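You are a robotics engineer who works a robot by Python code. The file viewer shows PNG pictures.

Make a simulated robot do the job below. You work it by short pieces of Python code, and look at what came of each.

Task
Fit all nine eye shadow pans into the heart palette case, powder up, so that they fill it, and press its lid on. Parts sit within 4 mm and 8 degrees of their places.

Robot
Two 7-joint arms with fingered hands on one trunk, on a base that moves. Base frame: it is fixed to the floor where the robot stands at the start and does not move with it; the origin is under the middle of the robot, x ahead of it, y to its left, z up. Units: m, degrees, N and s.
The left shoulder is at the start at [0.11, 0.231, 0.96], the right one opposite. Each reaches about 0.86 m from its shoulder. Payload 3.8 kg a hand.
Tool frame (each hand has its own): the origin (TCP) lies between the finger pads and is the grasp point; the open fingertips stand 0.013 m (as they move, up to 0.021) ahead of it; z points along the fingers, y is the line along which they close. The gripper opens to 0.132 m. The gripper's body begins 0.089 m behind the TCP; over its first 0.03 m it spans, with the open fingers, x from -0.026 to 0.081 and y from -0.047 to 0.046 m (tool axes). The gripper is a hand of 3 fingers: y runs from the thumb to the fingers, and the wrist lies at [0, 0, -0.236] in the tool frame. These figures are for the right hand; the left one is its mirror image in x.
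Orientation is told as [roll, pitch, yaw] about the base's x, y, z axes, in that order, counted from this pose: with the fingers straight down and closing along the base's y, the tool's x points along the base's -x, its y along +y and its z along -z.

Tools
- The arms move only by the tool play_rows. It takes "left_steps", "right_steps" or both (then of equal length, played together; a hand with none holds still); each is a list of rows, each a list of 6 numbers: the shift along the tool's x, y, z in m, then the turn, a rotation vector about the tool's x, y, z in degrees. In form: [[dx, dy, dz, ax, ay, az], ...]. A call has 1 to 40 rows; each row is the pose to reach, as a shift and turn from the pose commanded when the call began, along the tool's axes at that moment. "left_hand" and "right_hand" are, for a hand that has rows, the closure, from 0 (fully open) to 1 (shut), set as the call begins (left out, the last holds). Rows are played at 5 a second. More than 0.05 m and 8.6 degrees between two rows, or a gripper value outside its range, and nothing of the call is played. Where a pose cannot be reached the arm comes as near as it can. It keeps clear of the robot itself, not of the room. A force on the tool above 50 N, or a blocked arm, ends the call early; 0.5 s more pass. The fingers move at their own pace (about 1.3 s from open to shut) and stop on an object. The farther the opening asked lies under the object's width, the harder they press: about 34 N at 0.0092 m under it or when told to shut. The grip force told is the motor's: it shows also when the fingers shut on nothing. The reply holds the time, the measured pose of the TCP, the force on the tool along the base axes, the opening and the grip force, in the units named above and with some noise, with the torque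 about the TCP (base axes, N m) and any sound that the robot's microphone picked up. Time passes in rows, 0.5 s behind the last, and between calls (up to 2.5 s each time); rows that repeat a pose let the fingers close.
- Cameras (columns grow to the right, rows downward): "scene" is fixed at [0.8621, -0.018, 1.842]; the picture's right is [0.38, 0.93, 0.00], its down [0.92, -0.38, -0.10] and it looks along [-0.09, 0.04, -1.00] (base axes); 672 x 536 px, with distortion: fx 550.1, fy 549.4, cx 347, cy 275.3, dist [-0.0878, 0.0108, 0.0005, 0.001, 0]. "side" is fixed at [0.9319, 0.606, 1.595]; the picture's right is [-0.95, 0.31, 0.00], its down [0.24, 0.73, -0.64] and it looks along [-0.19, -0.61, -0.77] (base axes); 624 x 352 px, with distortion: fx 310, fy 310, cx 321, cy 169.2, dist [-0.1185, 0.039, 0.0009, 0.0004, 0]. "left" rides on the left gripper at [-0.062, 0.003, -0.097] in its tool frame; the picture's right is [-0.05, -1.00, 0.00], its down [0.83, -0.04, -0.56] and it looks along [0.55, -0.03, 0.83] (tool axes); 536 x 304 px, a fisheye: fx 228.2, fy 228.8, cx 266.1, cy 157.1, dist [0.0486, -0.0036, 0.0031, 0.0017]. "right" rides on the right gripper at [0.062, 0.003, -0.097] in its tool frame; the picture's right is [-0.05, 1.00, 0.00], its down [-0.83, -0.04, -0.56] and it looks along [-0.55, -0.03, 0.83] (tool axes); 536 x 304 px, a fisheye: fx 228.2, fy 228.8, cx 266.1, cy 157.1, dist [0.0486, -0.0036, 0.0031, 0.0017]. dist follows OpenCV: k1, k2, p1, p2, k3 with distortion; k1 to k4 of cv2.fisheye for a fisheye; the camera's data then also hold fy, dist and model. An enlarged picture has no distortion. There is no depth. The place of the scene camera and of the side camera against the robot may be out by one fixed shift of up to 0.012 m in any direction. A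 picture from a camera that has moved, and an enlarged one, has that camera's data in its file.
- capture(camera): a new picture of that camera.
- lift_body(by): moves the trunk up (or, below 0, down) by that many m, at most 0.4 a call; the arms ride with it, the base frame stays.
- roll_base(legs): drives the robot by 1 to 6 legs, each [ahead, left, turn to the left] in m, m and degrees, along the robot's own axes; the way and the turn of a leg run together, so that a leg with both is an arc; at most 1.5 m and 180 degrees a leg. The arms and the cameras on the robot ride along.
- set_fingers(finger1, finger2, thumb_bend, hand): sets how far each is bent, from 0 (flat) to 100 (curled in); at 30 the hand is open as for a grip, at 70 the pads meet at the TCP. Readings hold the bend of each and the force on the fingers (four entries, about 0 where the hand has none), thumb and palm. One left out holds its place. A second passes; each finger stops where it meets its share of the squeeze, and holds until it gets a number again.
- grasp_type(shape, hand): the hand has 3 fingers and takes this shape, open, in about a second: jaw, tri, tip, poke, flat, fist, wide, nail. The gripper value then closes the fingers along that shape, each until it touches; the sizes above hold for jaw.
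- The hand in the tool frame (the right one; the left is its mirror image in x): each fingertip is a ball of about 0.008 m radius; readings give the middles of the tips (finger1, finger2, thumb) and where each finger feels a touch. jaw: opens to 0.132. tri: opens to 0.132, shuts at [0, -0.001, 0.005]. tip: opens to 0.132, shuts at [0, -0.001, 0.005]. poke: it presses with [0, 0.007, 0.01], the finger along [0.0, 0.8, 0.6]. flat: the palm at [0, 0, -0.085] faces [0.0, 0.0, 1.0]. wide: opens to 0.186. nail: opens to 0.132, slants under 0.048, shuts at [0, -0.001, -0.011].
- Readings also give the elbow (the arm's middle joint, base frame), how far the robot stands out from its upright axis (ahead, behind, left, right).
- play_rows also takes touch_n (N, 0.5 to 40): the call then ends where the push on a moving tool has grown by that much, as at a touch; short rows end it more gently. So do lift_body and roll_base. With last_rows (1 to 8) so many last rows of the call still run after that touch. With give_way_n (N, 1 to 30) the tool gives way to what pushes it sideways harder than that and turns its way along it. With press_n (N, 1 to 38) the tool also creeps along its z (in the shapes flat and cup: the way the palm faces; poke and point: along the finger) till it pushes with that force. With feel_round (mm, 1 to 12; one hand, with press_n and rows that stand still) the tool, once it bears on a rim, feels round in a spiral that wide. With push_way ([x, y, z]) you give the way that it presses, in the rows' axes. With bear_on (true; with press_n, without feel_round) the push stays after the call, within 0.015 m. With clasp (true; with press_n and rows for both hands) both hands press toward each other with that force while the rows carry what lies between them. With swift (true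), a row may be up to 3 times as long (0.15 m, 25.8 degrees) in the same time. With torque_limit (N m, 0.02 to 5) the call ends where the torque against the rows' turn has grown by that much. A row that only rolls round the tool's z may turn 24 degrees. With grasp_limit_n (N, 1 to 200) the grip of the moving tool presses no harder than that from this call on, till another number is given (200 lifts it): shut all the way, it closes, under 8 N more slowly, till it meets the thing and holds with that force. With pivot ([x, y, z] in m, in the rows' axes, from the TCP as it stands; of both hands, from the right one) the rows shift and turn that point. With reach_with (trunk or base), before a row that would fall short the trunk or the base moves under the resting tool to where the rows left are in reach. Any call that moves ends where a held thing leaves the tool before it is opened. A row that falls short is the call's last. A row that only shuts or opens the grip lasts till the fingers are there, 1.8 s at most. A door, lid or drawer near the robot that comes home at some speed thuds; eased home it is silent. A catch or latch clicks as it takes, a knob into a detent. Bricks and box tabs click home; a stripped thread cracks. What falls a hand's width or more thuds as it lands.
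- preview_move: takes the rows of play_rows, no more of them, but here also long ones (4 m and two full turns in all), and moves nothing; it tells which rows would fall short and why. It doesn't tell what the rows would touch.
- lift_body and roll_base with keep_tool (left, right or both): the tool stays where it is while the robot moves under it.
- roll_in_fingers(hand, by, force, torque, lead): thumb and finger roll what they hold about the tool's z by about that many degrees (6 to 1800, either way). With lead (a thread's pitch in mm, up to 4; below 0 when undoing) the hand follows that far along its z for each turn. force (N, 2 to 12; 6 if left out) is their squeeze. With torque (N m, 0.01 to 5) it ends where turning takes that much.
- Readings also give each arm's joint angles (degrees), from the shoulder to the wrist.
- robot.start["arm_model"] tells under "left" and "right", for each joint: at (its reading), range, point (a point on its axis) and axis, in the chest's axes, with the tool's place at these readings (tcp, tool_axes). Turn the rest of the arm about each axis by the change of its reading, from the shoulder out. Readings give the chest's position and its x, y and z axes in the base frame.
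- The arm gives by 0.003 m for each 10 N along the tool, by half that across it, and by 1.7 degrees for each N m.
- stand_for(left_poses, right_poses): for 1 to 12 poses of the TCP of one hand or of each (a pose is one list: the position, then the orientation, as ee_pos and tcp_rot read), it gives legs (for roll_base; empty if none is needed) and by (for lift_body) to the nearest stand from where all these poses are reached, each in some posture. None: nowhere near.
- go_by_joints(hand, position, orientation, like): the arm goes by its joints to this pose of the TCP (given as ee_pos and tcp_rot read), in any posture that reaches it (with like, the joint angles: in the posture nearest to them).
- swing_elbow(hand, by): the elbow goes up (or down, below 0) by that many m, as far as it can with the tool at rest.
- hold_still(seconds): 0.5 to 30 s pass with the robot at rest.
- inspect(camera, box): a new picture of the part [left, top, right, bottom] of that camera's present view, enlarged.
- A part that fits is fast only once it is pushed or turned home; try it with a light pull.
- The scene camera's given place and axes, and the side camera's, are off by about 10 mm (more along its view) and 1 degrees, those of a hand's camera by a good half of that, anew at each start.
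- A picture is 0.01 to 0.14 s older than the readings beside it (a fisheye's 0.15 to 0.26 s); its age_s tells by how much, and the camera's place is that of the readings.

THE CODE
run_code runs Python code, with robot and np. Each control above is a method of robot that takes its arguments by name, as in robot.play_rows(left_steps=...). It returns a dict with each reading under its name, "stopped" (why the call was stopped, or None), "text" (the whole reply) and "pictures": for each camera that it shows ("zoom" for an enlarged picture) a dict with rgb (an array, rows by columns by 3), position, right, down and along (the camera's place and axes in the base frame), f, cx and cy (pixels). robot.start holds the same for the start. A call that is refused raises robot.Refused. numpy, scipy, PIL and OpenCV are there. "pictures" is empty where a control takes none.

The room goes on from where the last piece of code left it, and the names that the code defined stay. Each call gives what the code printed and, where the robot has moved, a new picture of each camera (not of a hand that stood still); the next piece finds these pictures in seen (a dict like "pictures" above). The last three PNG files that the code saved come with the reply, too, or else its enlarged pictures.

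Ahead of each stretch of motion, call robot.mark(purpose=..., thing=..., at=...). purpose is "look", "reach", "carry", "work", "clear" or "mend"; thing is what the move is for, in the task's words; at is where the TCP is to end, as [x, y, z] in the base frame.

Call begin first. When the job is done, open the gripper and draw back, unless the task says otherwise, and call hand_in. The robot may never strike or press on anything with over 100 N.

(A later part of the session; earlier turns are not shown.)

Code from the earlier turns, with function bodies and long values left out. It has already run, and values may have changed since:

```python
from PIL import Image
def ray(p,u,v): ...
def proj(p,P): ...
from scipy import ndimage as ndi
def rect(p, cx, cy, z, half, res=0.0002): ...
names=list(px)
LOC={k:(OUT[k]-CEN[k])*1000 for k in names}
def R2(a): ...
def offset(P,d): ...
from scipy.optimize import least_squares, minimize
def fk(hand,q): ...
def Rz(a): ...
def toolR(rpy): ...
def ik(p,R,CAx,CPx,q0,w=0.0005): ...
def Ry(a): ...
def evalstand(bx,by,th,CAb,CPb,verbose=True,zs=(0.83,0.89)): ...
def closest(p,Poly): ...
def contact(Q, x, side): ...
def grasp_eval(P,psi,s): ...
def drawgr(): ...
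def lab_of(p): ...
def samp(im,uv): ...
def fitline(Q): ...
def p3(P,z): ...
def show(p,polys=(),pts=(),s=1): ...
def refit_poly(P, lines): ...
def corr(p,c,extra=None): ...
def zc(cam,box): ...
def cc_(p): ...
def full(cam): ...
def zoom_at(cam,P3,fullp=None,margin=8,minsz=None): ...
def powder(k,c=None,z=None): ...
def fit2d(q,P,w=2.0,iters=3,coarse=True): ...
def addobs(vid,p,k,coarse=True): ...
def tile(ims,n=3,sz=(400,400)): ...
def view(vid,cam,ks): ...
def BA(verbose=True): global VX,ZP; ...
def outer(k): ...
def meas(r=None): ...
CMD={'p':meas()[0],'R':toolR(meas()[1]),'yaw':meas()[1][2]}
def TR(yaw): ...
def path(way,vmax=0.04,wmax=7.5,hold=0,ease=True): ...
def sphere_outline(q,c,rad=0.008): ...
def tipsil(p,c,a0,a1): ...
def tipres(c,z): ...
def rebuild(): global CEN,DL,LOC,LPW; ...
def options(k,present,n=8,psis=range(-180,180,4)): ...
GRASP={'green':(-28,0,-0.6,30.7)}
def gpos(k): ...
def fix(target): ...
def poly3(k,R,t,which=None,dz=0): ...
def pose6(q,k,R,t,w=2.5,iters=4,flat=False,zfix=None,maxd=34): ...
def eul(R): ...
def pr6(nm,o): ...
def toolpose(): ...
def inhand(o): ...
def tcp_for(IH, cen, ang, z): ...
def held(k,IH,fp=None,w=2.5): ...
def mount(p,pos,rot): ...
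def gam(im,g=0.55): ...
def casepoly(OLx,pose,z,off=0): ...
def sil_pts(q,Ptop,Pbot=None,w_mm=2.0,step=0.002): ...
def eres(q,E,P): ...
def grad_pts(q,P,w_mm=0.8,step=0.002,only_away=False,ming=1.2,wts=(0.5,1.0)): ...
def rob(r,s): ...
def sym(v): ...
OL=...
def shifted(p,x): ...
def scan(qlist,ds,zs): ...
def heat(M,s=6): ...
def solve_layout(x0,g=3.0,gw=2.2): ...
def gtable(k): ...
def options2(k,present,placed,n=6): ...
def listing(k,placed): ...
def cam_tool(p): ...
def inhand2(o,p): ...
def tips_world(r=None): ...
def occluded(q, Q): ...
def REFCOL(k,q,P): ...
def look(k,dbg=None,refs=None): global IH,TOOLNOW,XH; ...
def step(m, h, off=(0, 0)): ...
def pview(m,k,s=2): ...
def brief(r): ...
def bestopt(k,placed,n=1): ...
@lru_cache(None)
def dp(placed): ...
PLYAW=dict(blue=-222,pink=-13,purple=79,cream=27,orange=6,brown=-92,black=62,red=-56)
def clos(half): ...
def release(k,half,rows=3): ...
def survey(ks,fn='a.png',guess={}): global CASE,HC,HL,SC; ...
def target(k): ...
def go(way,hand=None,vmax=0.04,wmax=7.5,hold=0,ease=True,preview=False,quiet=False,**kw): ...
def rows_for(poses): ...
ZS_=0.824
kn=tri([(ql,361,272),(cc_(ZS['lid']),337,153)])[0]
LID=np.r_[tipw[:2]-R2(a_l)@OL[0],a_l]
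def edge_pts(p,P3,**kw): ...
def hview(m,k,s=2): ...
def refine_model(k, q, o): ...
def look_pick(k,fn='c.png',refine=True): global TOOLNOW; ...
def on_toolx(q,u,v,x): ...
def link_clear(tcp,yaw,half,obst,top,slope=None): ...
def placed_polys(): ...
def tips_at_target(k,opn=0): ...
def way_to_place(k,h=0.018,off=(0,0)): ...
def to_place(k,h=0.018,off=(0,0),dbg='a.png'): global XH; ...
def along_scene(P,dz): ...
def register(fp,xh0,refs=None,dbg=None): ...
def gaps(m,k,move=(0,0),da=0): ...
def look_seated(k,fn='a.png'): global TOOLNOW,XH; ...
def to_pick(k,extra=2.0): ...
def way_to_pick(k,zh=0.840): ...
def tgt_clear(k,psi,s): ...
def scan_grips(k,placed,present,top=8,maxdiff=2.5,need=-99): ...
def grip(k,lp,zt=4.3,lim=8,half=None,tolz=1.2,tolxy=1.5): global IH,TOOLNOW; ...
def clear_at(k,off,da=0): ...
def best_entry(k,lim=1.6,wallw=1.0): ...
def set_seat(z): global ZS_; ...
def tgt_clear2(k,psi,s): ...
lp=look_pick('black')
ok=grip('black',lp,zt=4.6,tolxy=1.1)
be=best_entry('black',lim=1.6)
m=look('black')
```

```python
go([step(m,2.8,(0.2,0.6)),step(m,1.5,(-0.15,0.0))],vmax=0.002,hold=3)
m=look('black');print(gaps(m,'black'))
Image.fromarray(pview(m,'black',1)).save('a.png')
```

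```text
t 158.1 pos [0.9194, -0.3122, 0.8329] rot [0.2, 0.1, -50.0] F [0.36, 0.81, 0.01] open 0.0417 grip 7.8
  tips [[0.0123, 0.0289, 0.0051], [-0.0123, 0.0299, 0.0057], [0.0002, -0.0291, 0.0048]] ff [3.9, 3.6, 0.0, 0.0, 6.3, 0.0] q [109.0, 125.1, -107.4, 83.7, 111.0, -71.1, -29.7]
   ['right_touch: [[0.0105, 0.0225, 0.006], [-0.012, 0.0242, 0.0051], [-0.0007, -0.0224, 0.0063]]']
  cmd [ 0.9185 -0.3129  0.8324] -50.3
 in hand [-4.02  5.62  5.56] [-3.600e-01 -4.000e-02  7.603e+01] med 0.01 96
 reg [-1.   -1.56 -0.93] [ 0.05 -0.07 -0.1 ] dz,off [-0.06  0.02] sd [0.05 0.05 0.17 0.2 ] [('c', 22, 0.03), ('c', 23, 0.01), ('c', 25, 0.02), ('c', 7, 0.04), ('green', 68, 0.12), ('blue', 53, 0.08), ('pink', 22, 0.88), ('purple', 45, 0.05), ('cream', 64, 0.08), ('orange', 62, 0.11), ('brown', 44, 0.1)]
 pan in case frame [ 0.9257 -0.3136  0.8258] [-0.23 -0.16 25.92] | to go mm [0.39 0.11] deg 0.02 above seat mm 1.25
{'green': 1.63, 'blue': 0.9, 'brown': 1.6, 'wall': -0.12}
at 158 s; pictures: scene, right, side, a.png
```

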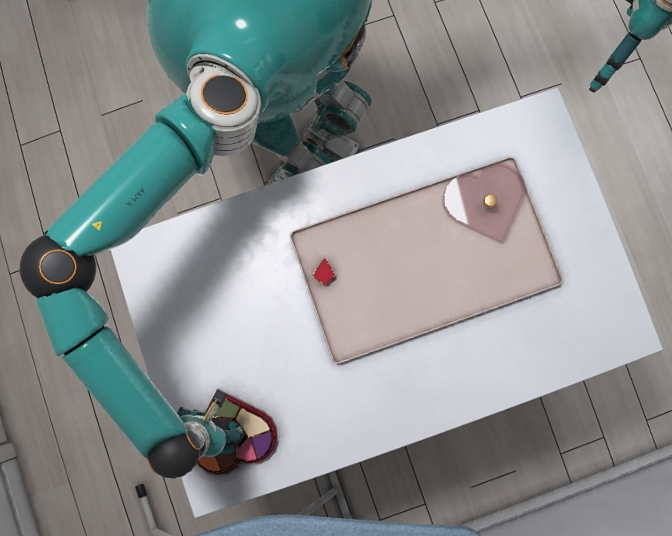

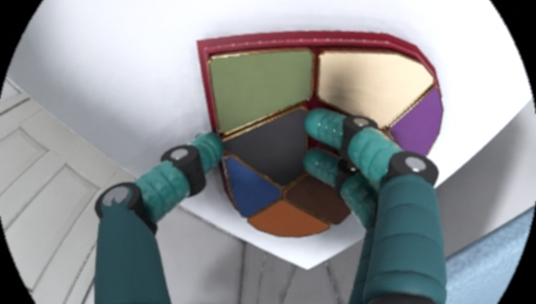

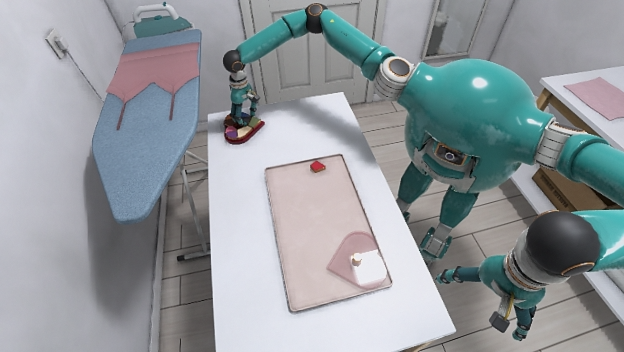

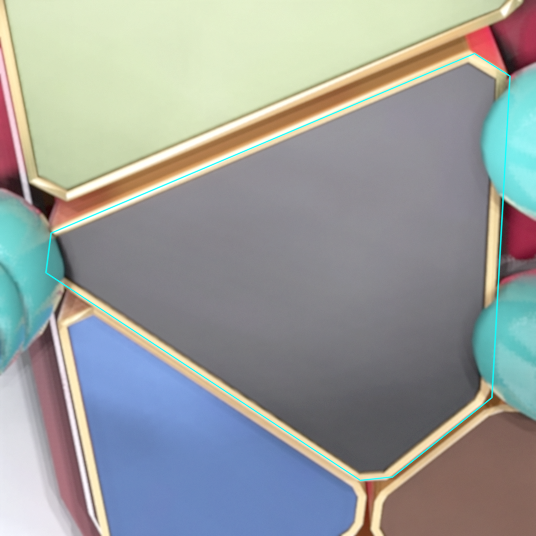

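```python
for psi,s in[(-70,1.5),(-70,2.5),(-68,2),(-68,3),(-66,3),(-66,4)]:print(psi,s,tgt_clear2('red',psi,s)[:3])
release('black',33.4)
o=look_seated('black',None)
assert abs(o['t'][2]-ZS_)<0.0015 and np.abs(eul(o['R'])[:2]).max()<3
g=grasp_eval(LOC['red'],-67,2.8);y=g[2];mid=((y[0]+y[1])/2+y[2])/2;GRASP['red']=(-67,2.8,mid,max(y[0],y[1])-mid+4);PLYAW['red']=-59;print(g,GRASP['red'])
to_pick('red',1.0)
survey(['green','blue','pink','purple','cream','orange','brown','black'])
lp=look_pick('red')
```

```text
-70 1.5 (13, [-1, -1, -13], [26.6, 26.3, -24.0])
-70 2.5 (13, [-1, -1, -13], [26.6, 26.3, -23.8])
-68 2 (9, [-2, -3, -11], [27.0, 25.9, -23.8])
-68 3 (9, [-3, -3, -11], [26.9, 25.8, -23.6])
-66 3 (7, [-4, -5, -9], [27.3, 25.4, -23.6])
-66 4 (7, [-5, -5, -9], [27.2, 25.3, -23.4])
 reg [-1.01 -1.56 -0.93] [ 0.03 -0.03 -0.11] dz,off [-0.05  0.02] sd [0.05 0.05 0.17 0.2 ] [('c', 25, 0.02), ('c', 23, 0.01), ('c', 25, 0.01), ('c', 6, 0.04), ('green', 68, 0.1), ('blue', 53, 0.05), ('pink', 20, 0.62), ('purple', 45, 0.06), ('cream', 62, 0.07), ('orange', 62, 0.12), ('brown', 37, 0.09)]
black seated? off mm [-0.41  0.05 -0.31] angles [-0.23  0.13  0.15] med 0.011 119 {'green': 1.6, 'blue': 0.96, 'brown': 1.65, 'wall': -0.09}
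(np.float64(8.485187458153275), np.float64(9.91728364231789), [np.float64(27.110742041725644), np.float64(25.593058518440507), np.float64(-23.641734723716176)]) (-67, 2.8, np.float64(1.3550827781834496), np.float64(29.755659263542192))
every row is in reach
t 162.8 pos [0.7393, -0.0208, 0.84] rot [0.2, -0.1, -66.8] F [0.18, 0.03, 0.15] open 0.0451 grip 0.1
  tips [[0.012, 0.0298, 0.0046], [-0.0119, 0.0304, 0.0051], [-0.0003, -0.0313, 0.0046]] ff [0.1, 0.1, 0.0, 0.0, 0.1, 0.1] q [105.5, 114.7, -85.0, 142.3, 95.7, -73.1, 61.7]
  cmd [ 0.7393 -0.0202  0.84  ] -67.0
case [ 0.9511 -0.2987 -4.0887] moved mm [ 0. -0.] 0.0 446
  green off mm [-0.68  0.06] deg 0.34 med 0.07 133 wall 0.14
  blue off mm [-0.54  0.35] deg 0.14 med 0.02 104 wall 0.27
  pink off mm [-0.02 -0.01] deg -0.15 med 0.03 97 wall 0.43
  purple off mm [ 0.44 -0.85] deg -0.84 med 0.02 107 wall 0.63
  cream off mm [0.54 0.03] deg 0.16 med 0.03 141 wall 0.21
  orange off mm [-1.05 -0.45] deg -1.22 med 0.09 122 wall 0.28
  brown off mm [-0.07 -0.8 ] deg 0.46 med 0.11 127 wall 0.15
  black off mm [-0.59  0.2 ] deg 0.41 med 0.03 128 wall -0.1
  gaps [('orange', 'brown', 0.4), ('orange', 'blue', 0.5), ('black', 'brown', 1.9), ('black', 'green', 1.3), ('black', 'blue', 1.1), ('purple', 'cream', 1.4), ('purple', 'pink', 0.2), ('brown', 'pink', 2.0), ('brown', 'blue', 1.2), ('cream', 'pink', 1.4), ('cream', 'green', 2.5)]
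 model change mm [0.   0.03 0.   0.   0.08 0.   0.03 0.05]
red seen at [0.32 0.72 1.63] 0.04 med 0.014 92 | tool vs cmd [-0.95 -0.53  0.41] | to go [  1.26   1.25 -20.77] -0.24
at 163 s; pictures: scene, right, side, a.png, c.png
```

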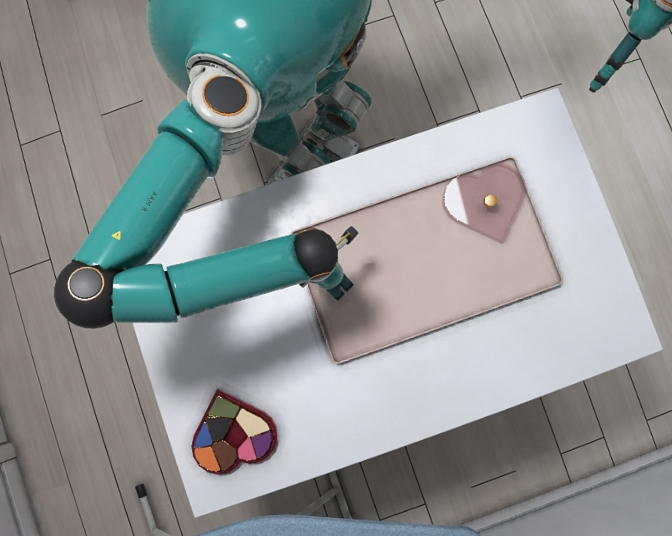

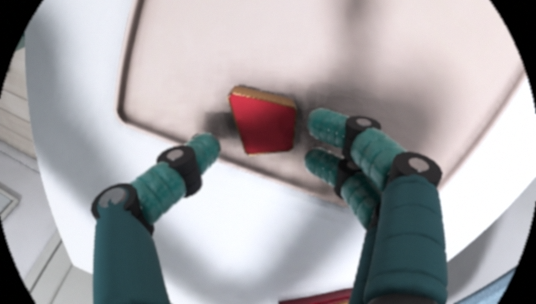

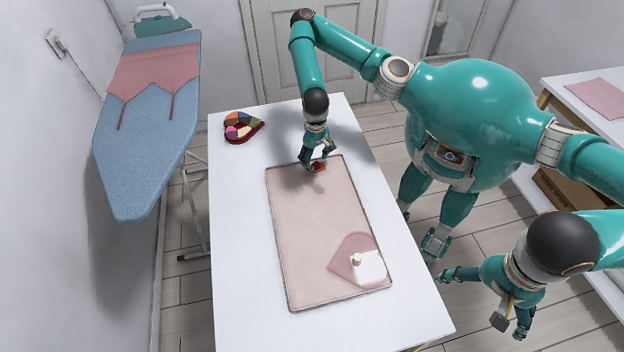

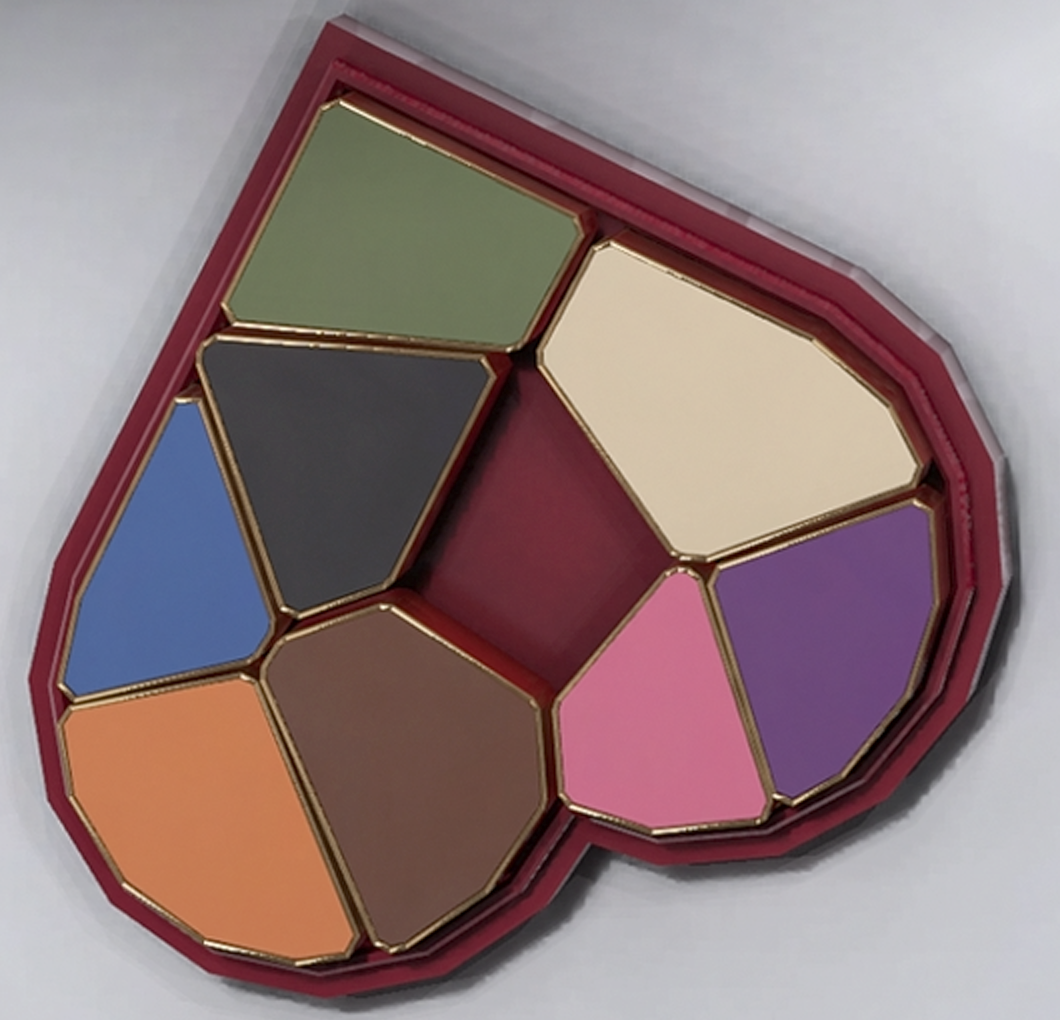

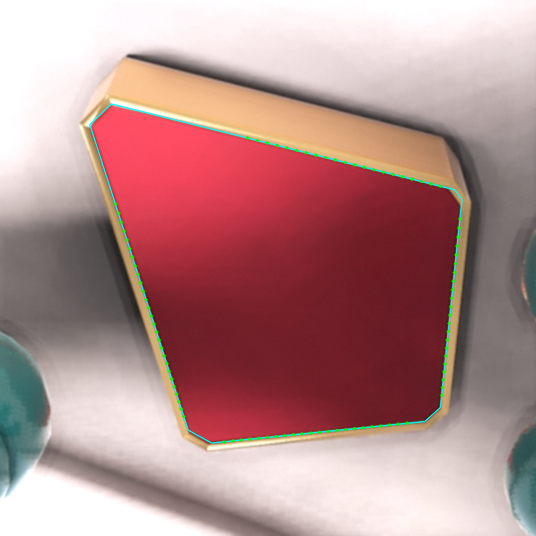

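```python
LOC['red']=offset(LPW['red'],0.9)
ok=grip('red',lp,zt=5.6,tolxy=1.2,tolz=0.9);print(ok)
```

```text
F [-0.3, -0.3, -0.4] ff [0.0, 0.0, 0.1, 0.1, 0.0, 0.1] None
red seen at [1.33 0.99 1.88] -0.05 med 0.012 98 | tool vs cmd [0.62 1.61 1.65] | to go [-0.55 -1.88 -6.59] 0.16
 correcting [-0.6 -1.9 -1. ]
t 166.7 pos [0.7419, -0.0208, 0.824] rot [0.1, 0.1, -67.2] F [0.19, 0.07, 0.19] open 0.0292 grip 8.0
  tips [[0.0123, 0.0227, 0.0051], [-0.0116, 0.0217, 0.005], [0.0004, -0.024, 0.0035]] ff [3.9, 3.3, 0.0, 0.0, 6.9, 0.0] q [103.2, 113.4, -86.3, 142.0, 92.7, -70.7, 62.9]
   ['right_touch: [[0.0123, 0.0172, 0.0062], [-0.0118, 0.0157, 0.0059], [0.0011, -0.0175, 0.0061]]']
  cmd [ 0.74   -0.0208  0.8238] -67.2
 in hand [ 3.63 -1.95  5.25] [-0.16  0.13 67.1 ] med 0.006 57
 at target (np.float64(-59.510613669248045), {'green': array([39.7, 50.9, 13.8]), 'blue': array([59.3, 45.7, 21.1]), 'pink': array([-11.2, -12.6,  33.9]), 'purple': array([-3.6, 16.4, 44.1]), 'cream': array([-3. , 19.6, 19. ]), 'orange': array([62.1, 41. , 33.9]), 'brown': array([21.3,  0. , 12.6]), 'black': array([ 35.3,  30.2, -12.7])}, array([-39.5, -17.3, -41.8]))
True
at 167 s; pictures: scene, right, side, c.png
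```

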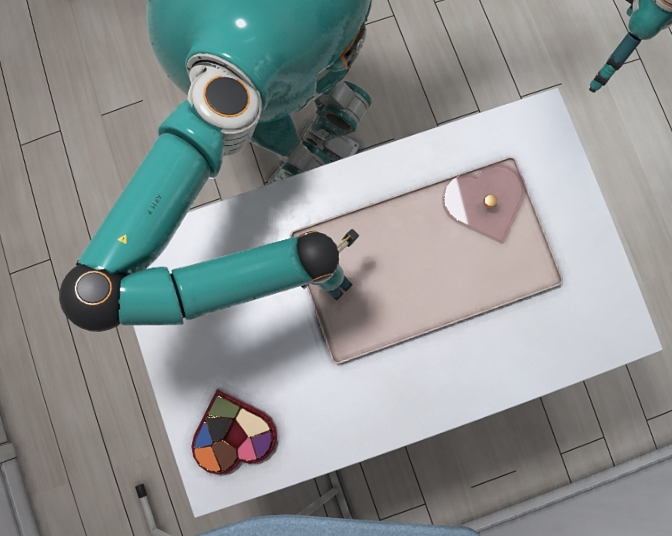

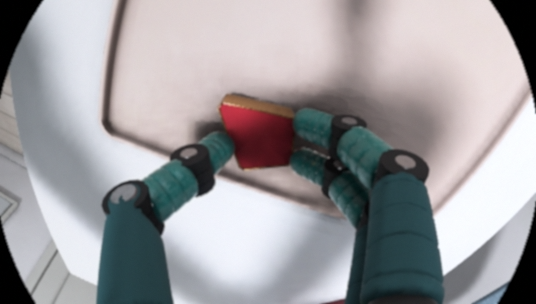

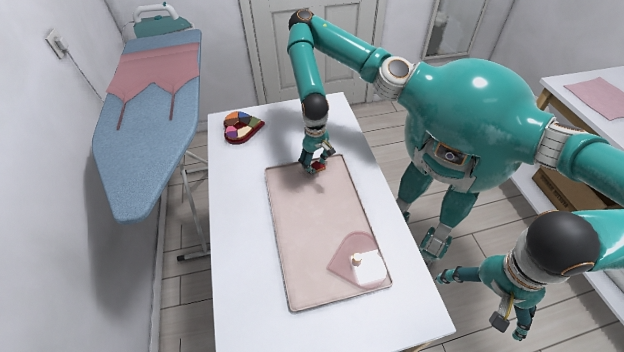

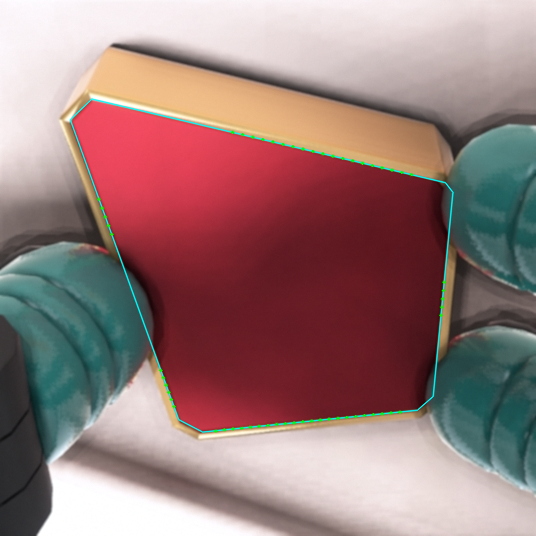

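```python
print(clear_at('red',np.zeros(2)));be=best_entry('red',lim=1.0);print(be)
m=to_place('red',h=0.017,off=be[1]);print(gaps(m,'red'))
Image.fromarray(hview(m,'red',1)).save('b.png')
```

```text
{'green': 3.94, 'pink': 1.53, 'cream': 1.12, 'brown': 1.94, 'black': 1.78, 'wall': 19.65}
(np.float64(1.47), (np.float64(-0.0), np.float64(-0.4)), 0, {'green': 4.08, 'pink': 1.71, 'cream': 1.51, 'brown': 1.61, 'black': 1.52, 'wall': 19.55})
every row is in reach
t 170.0 pos [0.9563, -0.2902, 0.8498] rot [0.2, -0.2, -59.6] F [-0.19, 0.03, -0.31] open 0.0287 grip 8.4
  tips [[0.0123, 0.0227, 0.0051], [-0.0116, 0.0217, 0.005], [0.0004, -0.024, 0.0035]] ff [3.7, 3.1, 0.0, 0.1, 6.4, 0.0] q [106.8, 118.4, -102.8, 76.9, 112.2, -74.0, -19.5]
   ['right_touch: [[0.0125, 0.0176, 0.0061], [-0.011, 0.0164, 0.0063], [0.0007, -0.0172, 0.0059]]']
  cmd [ 0.9549 -0.2909  0.8482] -59.5
 in hand [ 3.71 -1.97  5.49] [-0.55 -0.53 67.16] med 0.01 77
 reg [-0.84 -0.99 -1.31] [ 0.04  0.02 -0.13] dz,off [0.19 0.03] sd [0.04 0.06 0.19 0.23] [('c', 5, 0.15), ('c', 33, 0.02), ('c', 42, 0.03), ('c', 34, 0.02), ('c', 53, 0.04), ('green', 68, 0.11), ('blue', 23, 0.04), ('pink', 3, 0.49), ('purple', 40, 0.08), ('cream', 71, 0.05), ('orange', 62, 0.12), ('brown', 33, 0.09), ('black', 31, 0.05)]
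 pan in case frame [ 0.9519 -0.2898  0.8425] [-0.66 -0.71  7.49] | to go mm [-0.69  0.72] deg 0.11 above seat mm 18.0
 actual-cmd mm [ 0.6  -1.08 -0.25]
{'green': 4.87, 'pink': 1.24, 'cream': 2.03, 'brown': 0.94, 'black': 1.83, 'wall': 18.78}
at 170 s; pictures: scene, right, side, a.png, b.png
```

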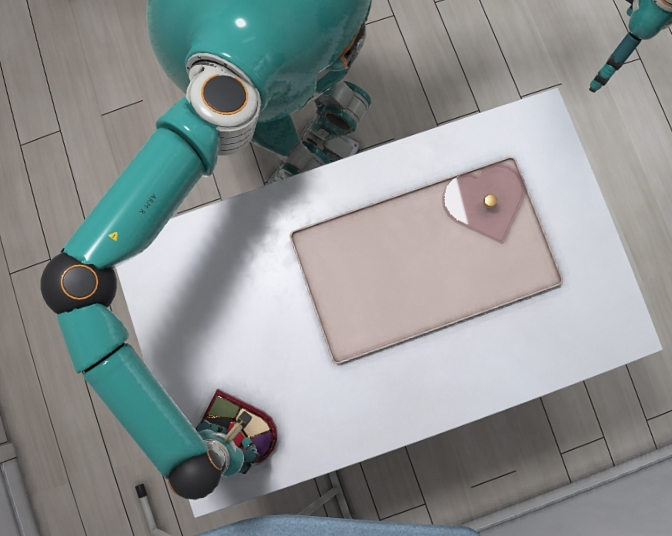

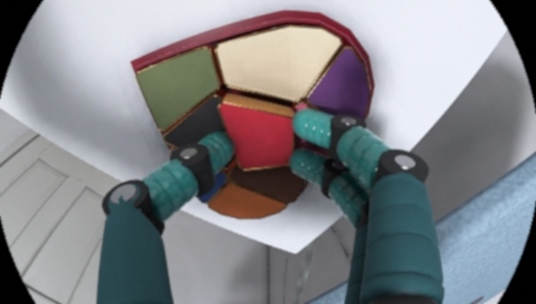

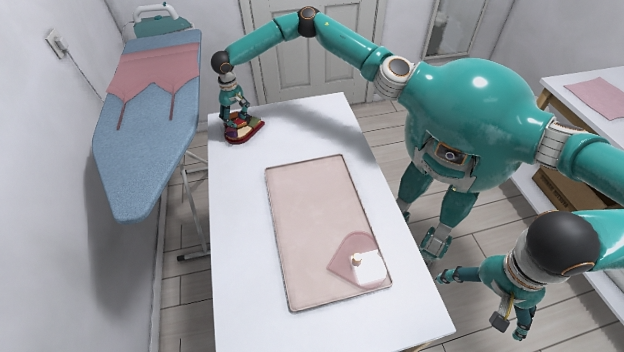

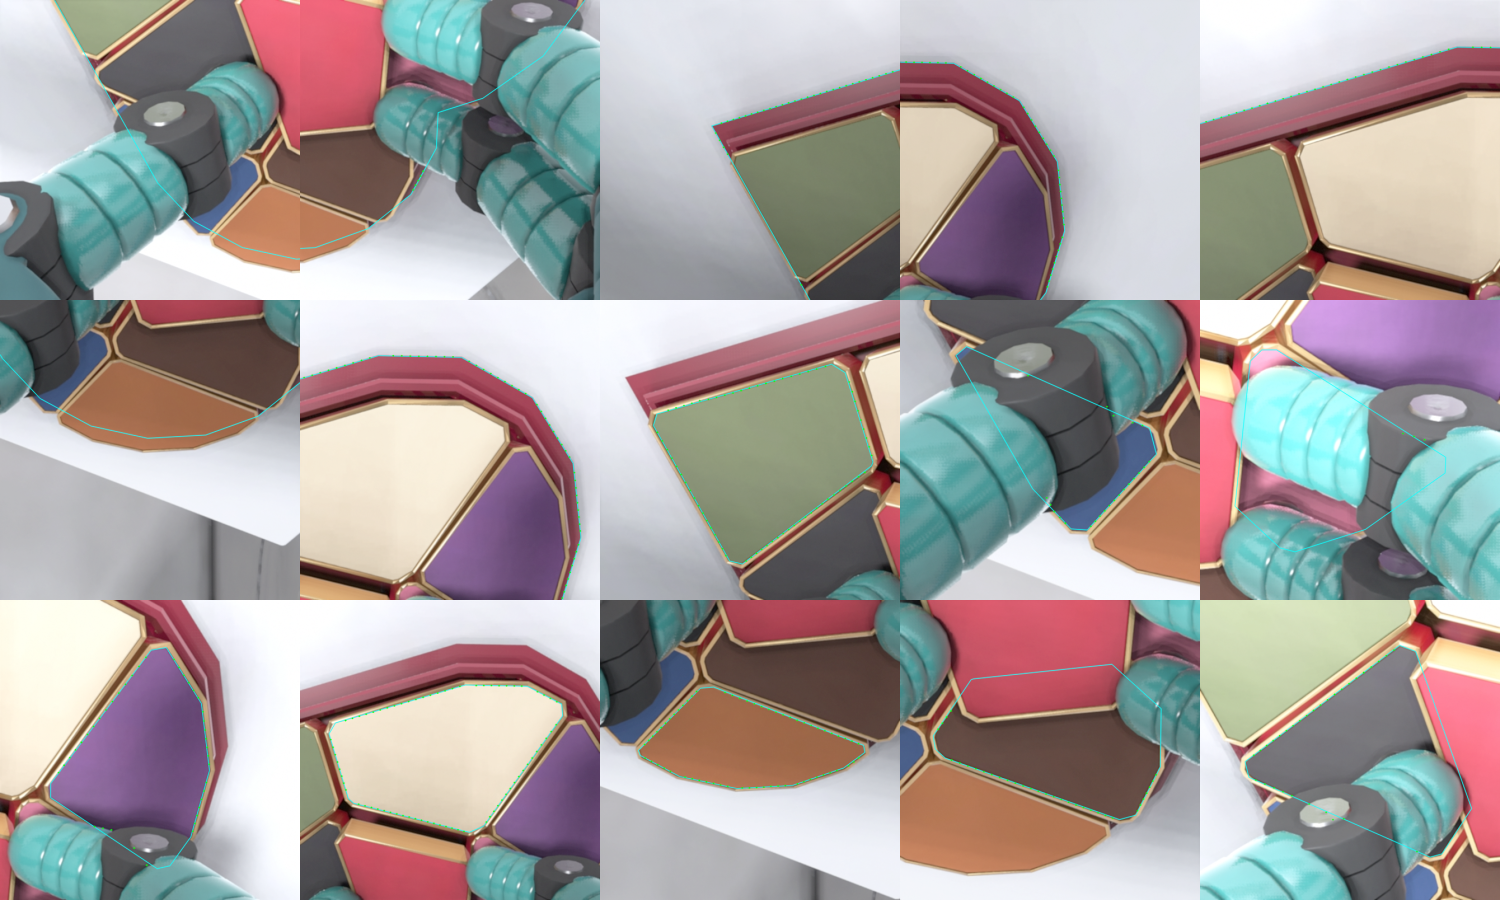

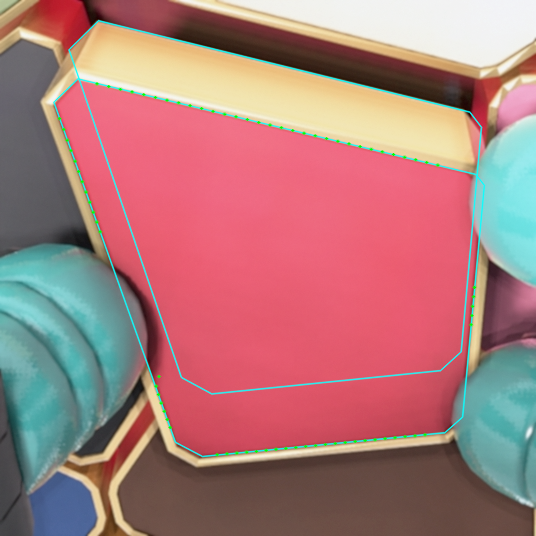

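```python
go([step(m,15,(0.1,-0.4)),step(m,8.8,(0.1,-0.4))],vmax=0.003,hold=3)
m=look('red');print(gaps(m,'red'))
Image.fromarray(pview(m,'red',1)).save('a.png')
```

```text
t 171.9 pos [0.9555, -0.2899, 0.8402] rot [0.2, -0.2, -59.6] F [0.25, 0.16, 0.92] open 0.0287 grip 7.9
  tips [[0.0123, 0.0227, 0.0051], [-0.0116, 0.0217, 0.005], [0.0004, -0.024, 0.0035]] ff [4.9, 3.2, 0.0, 0.0, 6.8, 0.1] q [106.1, 118.2, -103.8, 77.4, 112.8, -72.2, -19.4]
   ['right_touch: [[0.0118, 0.0175, 0.0083], [-0.0112, 0.0157, 0.0066], [0.0014, -0.0174, 0.0072]]']
  cmd [ 0.9543 -0.2906  0.839 ] -59.4
 in hand [ 3.71 -2.01  5.49] [-0.39 -0.63 67.17] med 0.012 77
 reg [-1.36 -0.98 -1.02] [-0.03 -0.02 -0.17] dz,off [0.12 0.01] sd [0.04 0.06 0.18 0.22] [('c', 3, 0.06), ('c', 8, 0.22), ('c', 32, 0.03), ('c', 34, 0.02), ('c', 11, 0.26), ('c', 32, 0.02), ('c', 35, 0.03), ('green', 68, 0.07), ('blue', 25, 0.06), ('pink', 3, 0.35), ('purple', 35, 0.08), ('cream', 69, 0.05), ('orange', 62, 0.11), ('brown', 42, 0.08), ('black', 43, 0.07)]
 pan in case frame [ 0.9506 -0.2892  0.8333] [-0.5  -0.85  7.46] | to go mm [0.63 0.13] deg 0.13 above seat mm 8.82
{'green': 3.44, 'pink': 2.16, 'cream': 1.16, 'brown': 2.18, 'black': 1.22, 'wall': 20.19}
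at 172 s; pictures: scene, right, side, a.png
```

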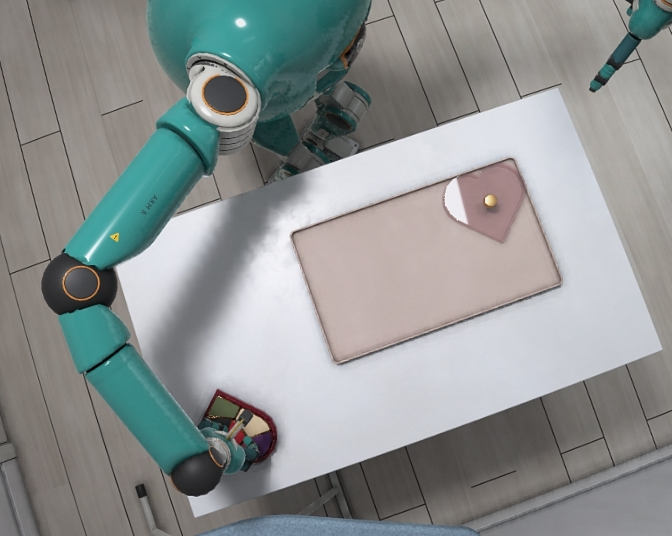

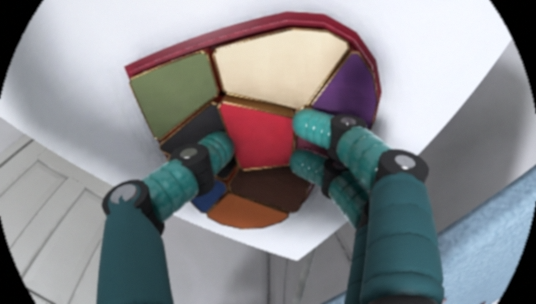

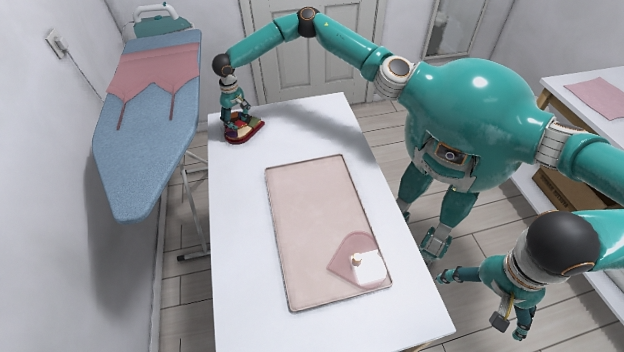

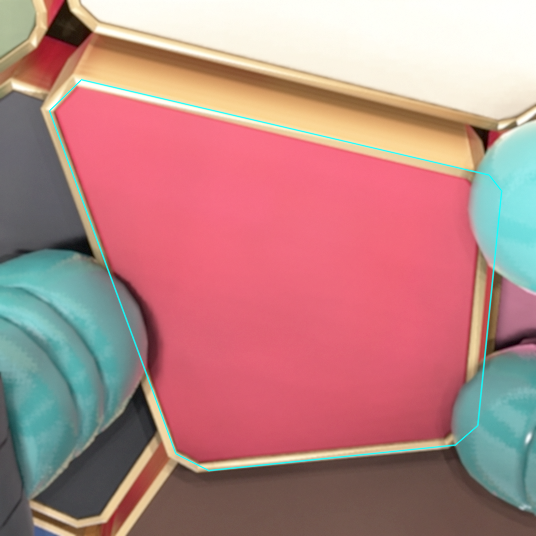

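```python
robot.mark(purpose='clear',thing='red eye shadow pan',at=[*map(float,CMD['p']+[0,0,0.0006])])
go([(CMD['p']+[0.0002,0,0.0006],CMD['yaw'])],hand=clos(28.8),hold=3,ease=False)
o=look_seated('red','a.png')
```

```text
t 173.9 pos [0.9554, -0.2899, 0.8402] rot [0.2, -0.2, -59.6] F [-0.41, 0.0, 0.72] open 0.0399 grip 0.0
  tips [[0.0122, 0.0305, 0.0047], [-0.0121, 0.027, 0.0051], [0.0003, -0.0305, 0.004]] ff [0.3, 0.0, 0.1, 0.1, 0.4, 0.1] q [106.1, 118.2, -103.8, 77.4, 112.8, -72.2, -19.4]
   ['right_touch: [[0.0123, 0.0302, 0.0151], -, [0.0029, -0.0331, 0.0145]]']
  cmd [ 0.9545 -0.2906  0.8396] -59.4
 reg [-1.33 -0.94 -1.  ] [-0.03  0.   -0.19] dz,off [0.16 0.03] sd [0.04 0.06 0.19 0.23] [('c', 8, 0.24), ('c', 32, 0.02), ('c', 11, 0.22), ('c', 35, 0.04), ('c', 32, 0.03), ('c', 35, 0.04), ('green', 68, 0.1), ('blue', 32, 0.09), ('pink', 15, 0.16), ('purple', 33, 0.09), ('cream', 71, 0.05), ('orange', 62, 0.1), ('brown', 57, 0.11), ('black', 55, 0.04)]
red seated? off mm [0.31 0.84 0.18] angles [-0.28 -0.32 -0.18] med 0.013 111 {'green': 4.02, 'pink': 0.88, 'cream': 0.49, 'brown': 2.38, 'black': 2.56, 'wall': 19.5}
at 174 s; pictures: scene, right, side, a.png
```

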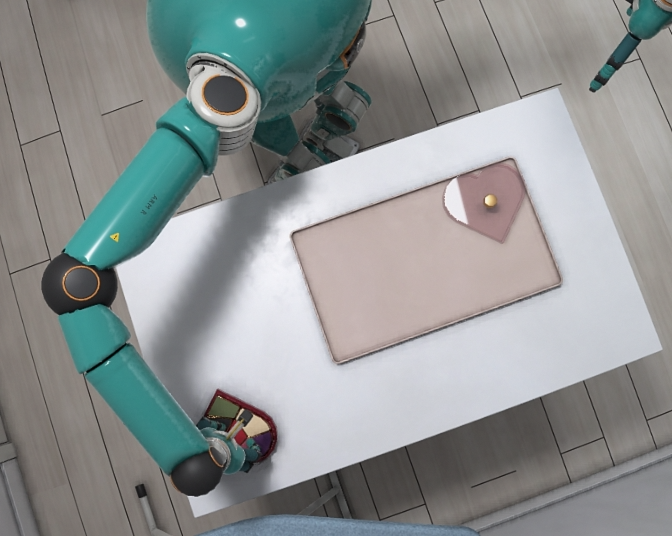

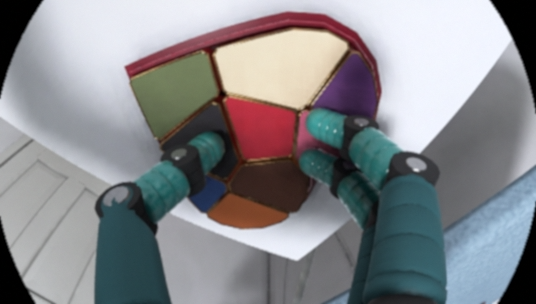

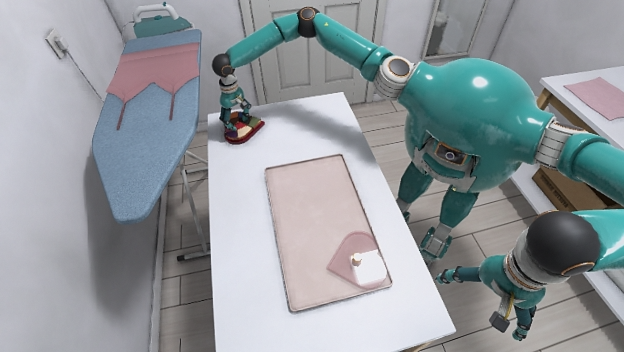

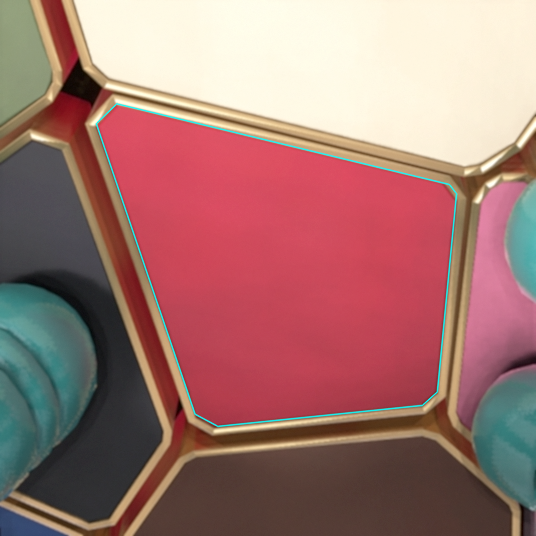

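```python
LZ=zc('scene',[430,155,542,245]);LS=zc('side',[316,226,400,292]);ql=cc_(LZ);qd=cc_(LS)
def lidpoly(R,t,off,dz):
    P=offset(OL,off);return np.c_[P,np.full(len(P),dz)]@R.T+t
def lid_edges(q,R,t,off,Hl,w_mm=1.5,step=0.002,ming=0.12):
    L=lab_of(q);out={};Pt=lidpoly(R,t,off,0);Pb=lidpoly(R,t,off,-Hl)
    for i in range(18):
        j=(i+1)%18;e=Pt[j]-Pt[i];l=np.linalg.norm(e);e/=l;n=np.cross(e,R[:,2])
        lo=n@(q['position']-Pt[i])>0;a=(Pb if lo else Pt)[i]
        s=np.arange(0.004,l-0.0039,step);tt=np.arange(-w_mm-0.4,w_mm+0.401,0.05)/1000
        uv=proj(q,a+s[:,None,None]*e+tt[None,:,None]*n);pr=samp(L,uv);pts=[]
        sc=np.linalg.norm(uv[0,20]-uv[0,0])
        for jj in range(len(s)):
            v=pr[jj]
            if v.min()<-200 or v[:,1].min()<-6:continue
            g=np.gradient(ndi.gaussian_filter1d(v,max(2,14/sc),axis=0),axis=0);g=0.6*g[:,0]-g[:,1]
            k=g[6:-6].argmax()+6
            if k<=6 or k>=len(tt)-7 or g[k]<ming:continue
            pts.append(uv[jj,k])
        if len(pts)>=3:out[(i,bool(lo))]=np.array(pts)
    return out
def lid_res(q,E,R,t,off,Hl):
    o_=R.T@(q['position']-t);P=offset(OL,off);r=[]
    for (i,lo),Q in E.items():
        d=ray(q,*Q.T)@R;W=o_[:2]+d[:,:2]*(((-Hl if lo else 0)-o_[2])/d[:,2])[:,None]
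        e=P[(i+1)%18]-P[i];e/=np.linalg.norm(e);r.append((W-P[i])@[e[1],-e[0]])
    return np.concatenate(r) if r else np.zeros(0)
x=np.array([LID[0]+0.0017,LID[1],0.823,np.radians(LID[2]),-0.0012,0.017])
for it in range(4):
    Es=[lid_edges(q,Rz(np.degrees(x[3])),x[:3],x[4],x[5],w_mm=[2,1.5,1,1][it]) for q in(ql,qd)]
    s=least_squares(lambda x:np.concatenate([rob(lid_res(q,E,Rz(np.degrees(x[3])),x[:3],x[4],x[5]),sg) for q,E,sg in zip((ql,qd),Es,(0.0003,0.0005))]),x,x_scale=[1e-3]*3+[0.01,1e-3,1e-3]);x=s.x
print(x.round(4),np.degrees(x[3]));LX=x.copy();Rl=Rz(np.degrees(x[3]))
Image.fromarray(show(ql,[lidpoly(Rl,x[:3],x[4],0),lidpoly(Rl,x[:3],x[4],-x[5])],Es[0].values(),s=2)).save('a.png')
Image.fromarray(show(qd,[lidpoly(Rl,x[:3],x[4],0),lidpoly(Rl,x[:3],x[4],-x[5])],Es[1].values(),s=2)).save('b.png')
im=rect(ql,kn[0],kn[1],0.840,0.02,0.00008)
Image.fromarray(im).save('c.png');print(kn,Rl.T@(kn-x[:3]))
```

```text
[ 7.2980e-01  3.2610e-01  8.2100e-01  3.0736e+00 -7.0000e-04  1.6700e-02] 176.10698850082844
[0.73778741 0.32553282 0.84002895] [-7.99562457e-03  5.64447836e-05  1.90131129e-02]
at 174 s; pictures: a.png, b.png, c.png
```

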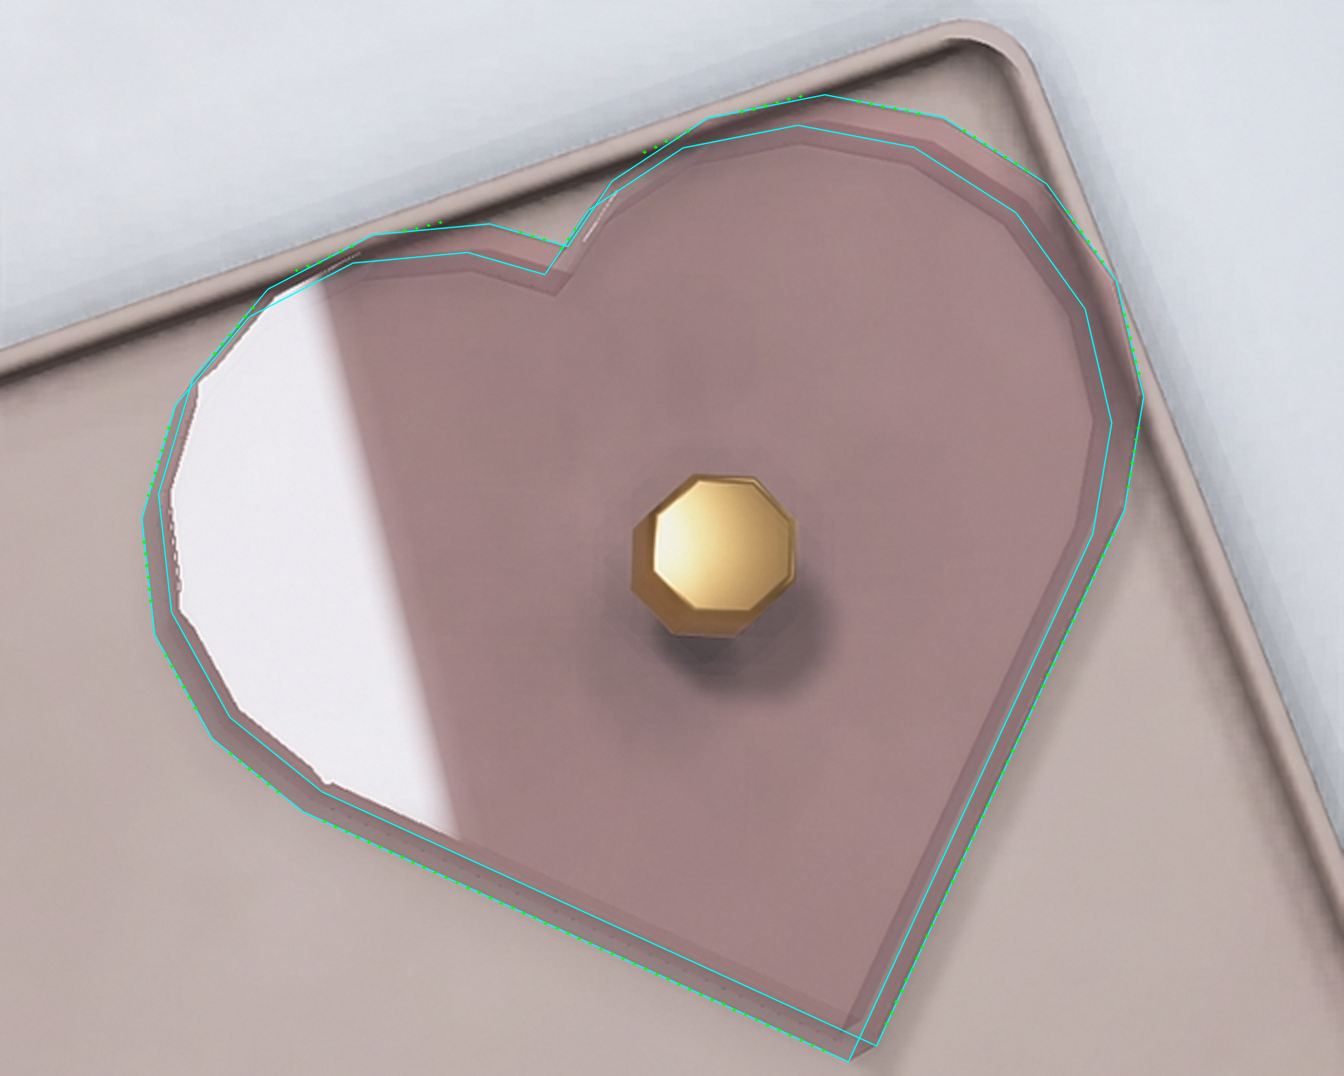

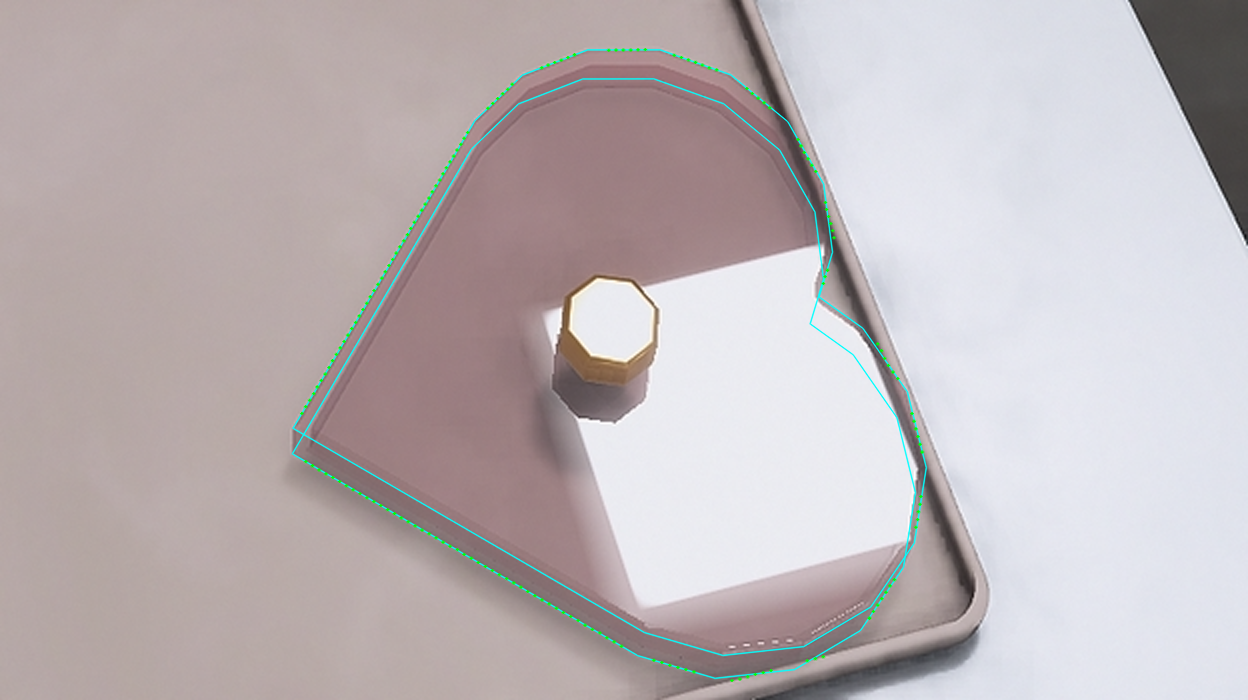

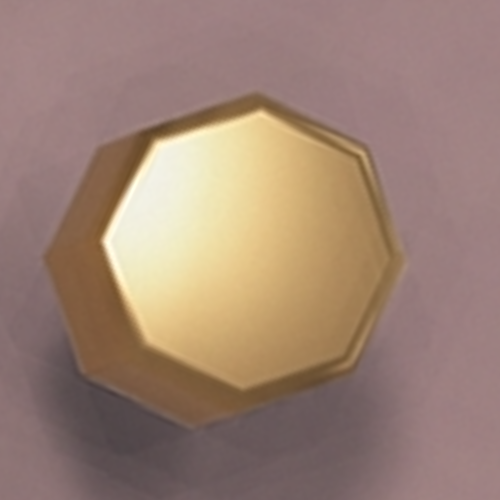

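```python
KNL=np.array([-0.008,0,0.019]);lid_ang=np.degrees(LX[3]);pyaw=lid_ang-180+22.5
kg=(LX[:3]+Rl@KNL)[:2]+R2(pyaw)@np.array([0,-0.002])
here=CMD['p'].copy()
way=[(here+[0,0,0.065],CMD['yaw']),(np.r_[kg,0.905],pyaw),(np.r_[kg,0.860],pyaw)]
go(way,preview=True)
robot.mark(purpose='reach',thing='lid',at=[*map(float,kg),0.8395])
go(way,hold=3)
survey(names)
```

```text
21 every row is in reach
right fingertips at the last pose, as now bent (base frame): [[0.718, 0.348, 0.856], [0.742, 0.353, 0.856], [0.749, 0.295, 0.857]]
t 178.8 pos [0.7393, 0.3237, 0.8629] rot [-0.1, -0.1, 18.8] F [0.16, -0.23, -0.54] open 0.0397 grip 0.1
  tips [[0.0125, 0.0292, 0.0049], [-0.0128, 0.0272, 0.0058], [-0.0001, -0.0283, 0.0038]] ff [0.0, 0.0, 0.0, 0.0, 0.0, 0.0] q [122.2, 49.0, -85.4, 94.9, 100.3, -82.7, -3.4]
  cmd [0.7384 0.3237 0.86  ] 18.6
case [ 0.9511 -0.2987 -4.0872] moved mm [0.01 0.  ] 0.01 446
  red off mm [0.38 0.72] deg -0.29 med 0.04 111 wall 19.48
  orange off mm [-1.05 -0.45] deg -1.23 med 0.09 122 wall 0.28
  black off mm [-0.59  0.2 ] deg 0.42 med 0.03 128 wall -0.1
  purple off mm [ 0.42 -0.84] deg -0.83 med 0.02 107 wall 0.65
  brown off mm [-0.07 -0.85] deg 0.28 med 0.09 127 wall 0.16
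  cream off mm [0.53 0.05] deg 0.2 med 0.04 141 wall 0.17
  pink off mm [-0.05 -0.02] deg -0.13 med 0.03 97 wall 0.46
  green off mm [-0.69  0.07] deg 0.36 med 0.07 133 wall 0.12
  blue off mm [-0.54  0.35] deg 0.13 med 0.02 104 wall 0.26
  gaps [('red', 'black', 2.5), ('red', 'brown', 2.4), ('red', 'cream', 0.6), ('red', 'pink', 0.9), ('orange', 'brown', 0.4), ('orange', 'blue', 0.5), ('black', 'brown', 1.8), ('black', 'green', 1.3), ('black', 'blue', 1.1), ('purple', 'cream', 1.4), ('purple', 'pink', 0.2), ('brown', 'pink', 2.0), ('brown', 'blue', 1.2), ('cream', 'pink', 1.4), ('cream', 'green', 2.5)]
at 179 s; pictures: scene, right, side, a.png
```

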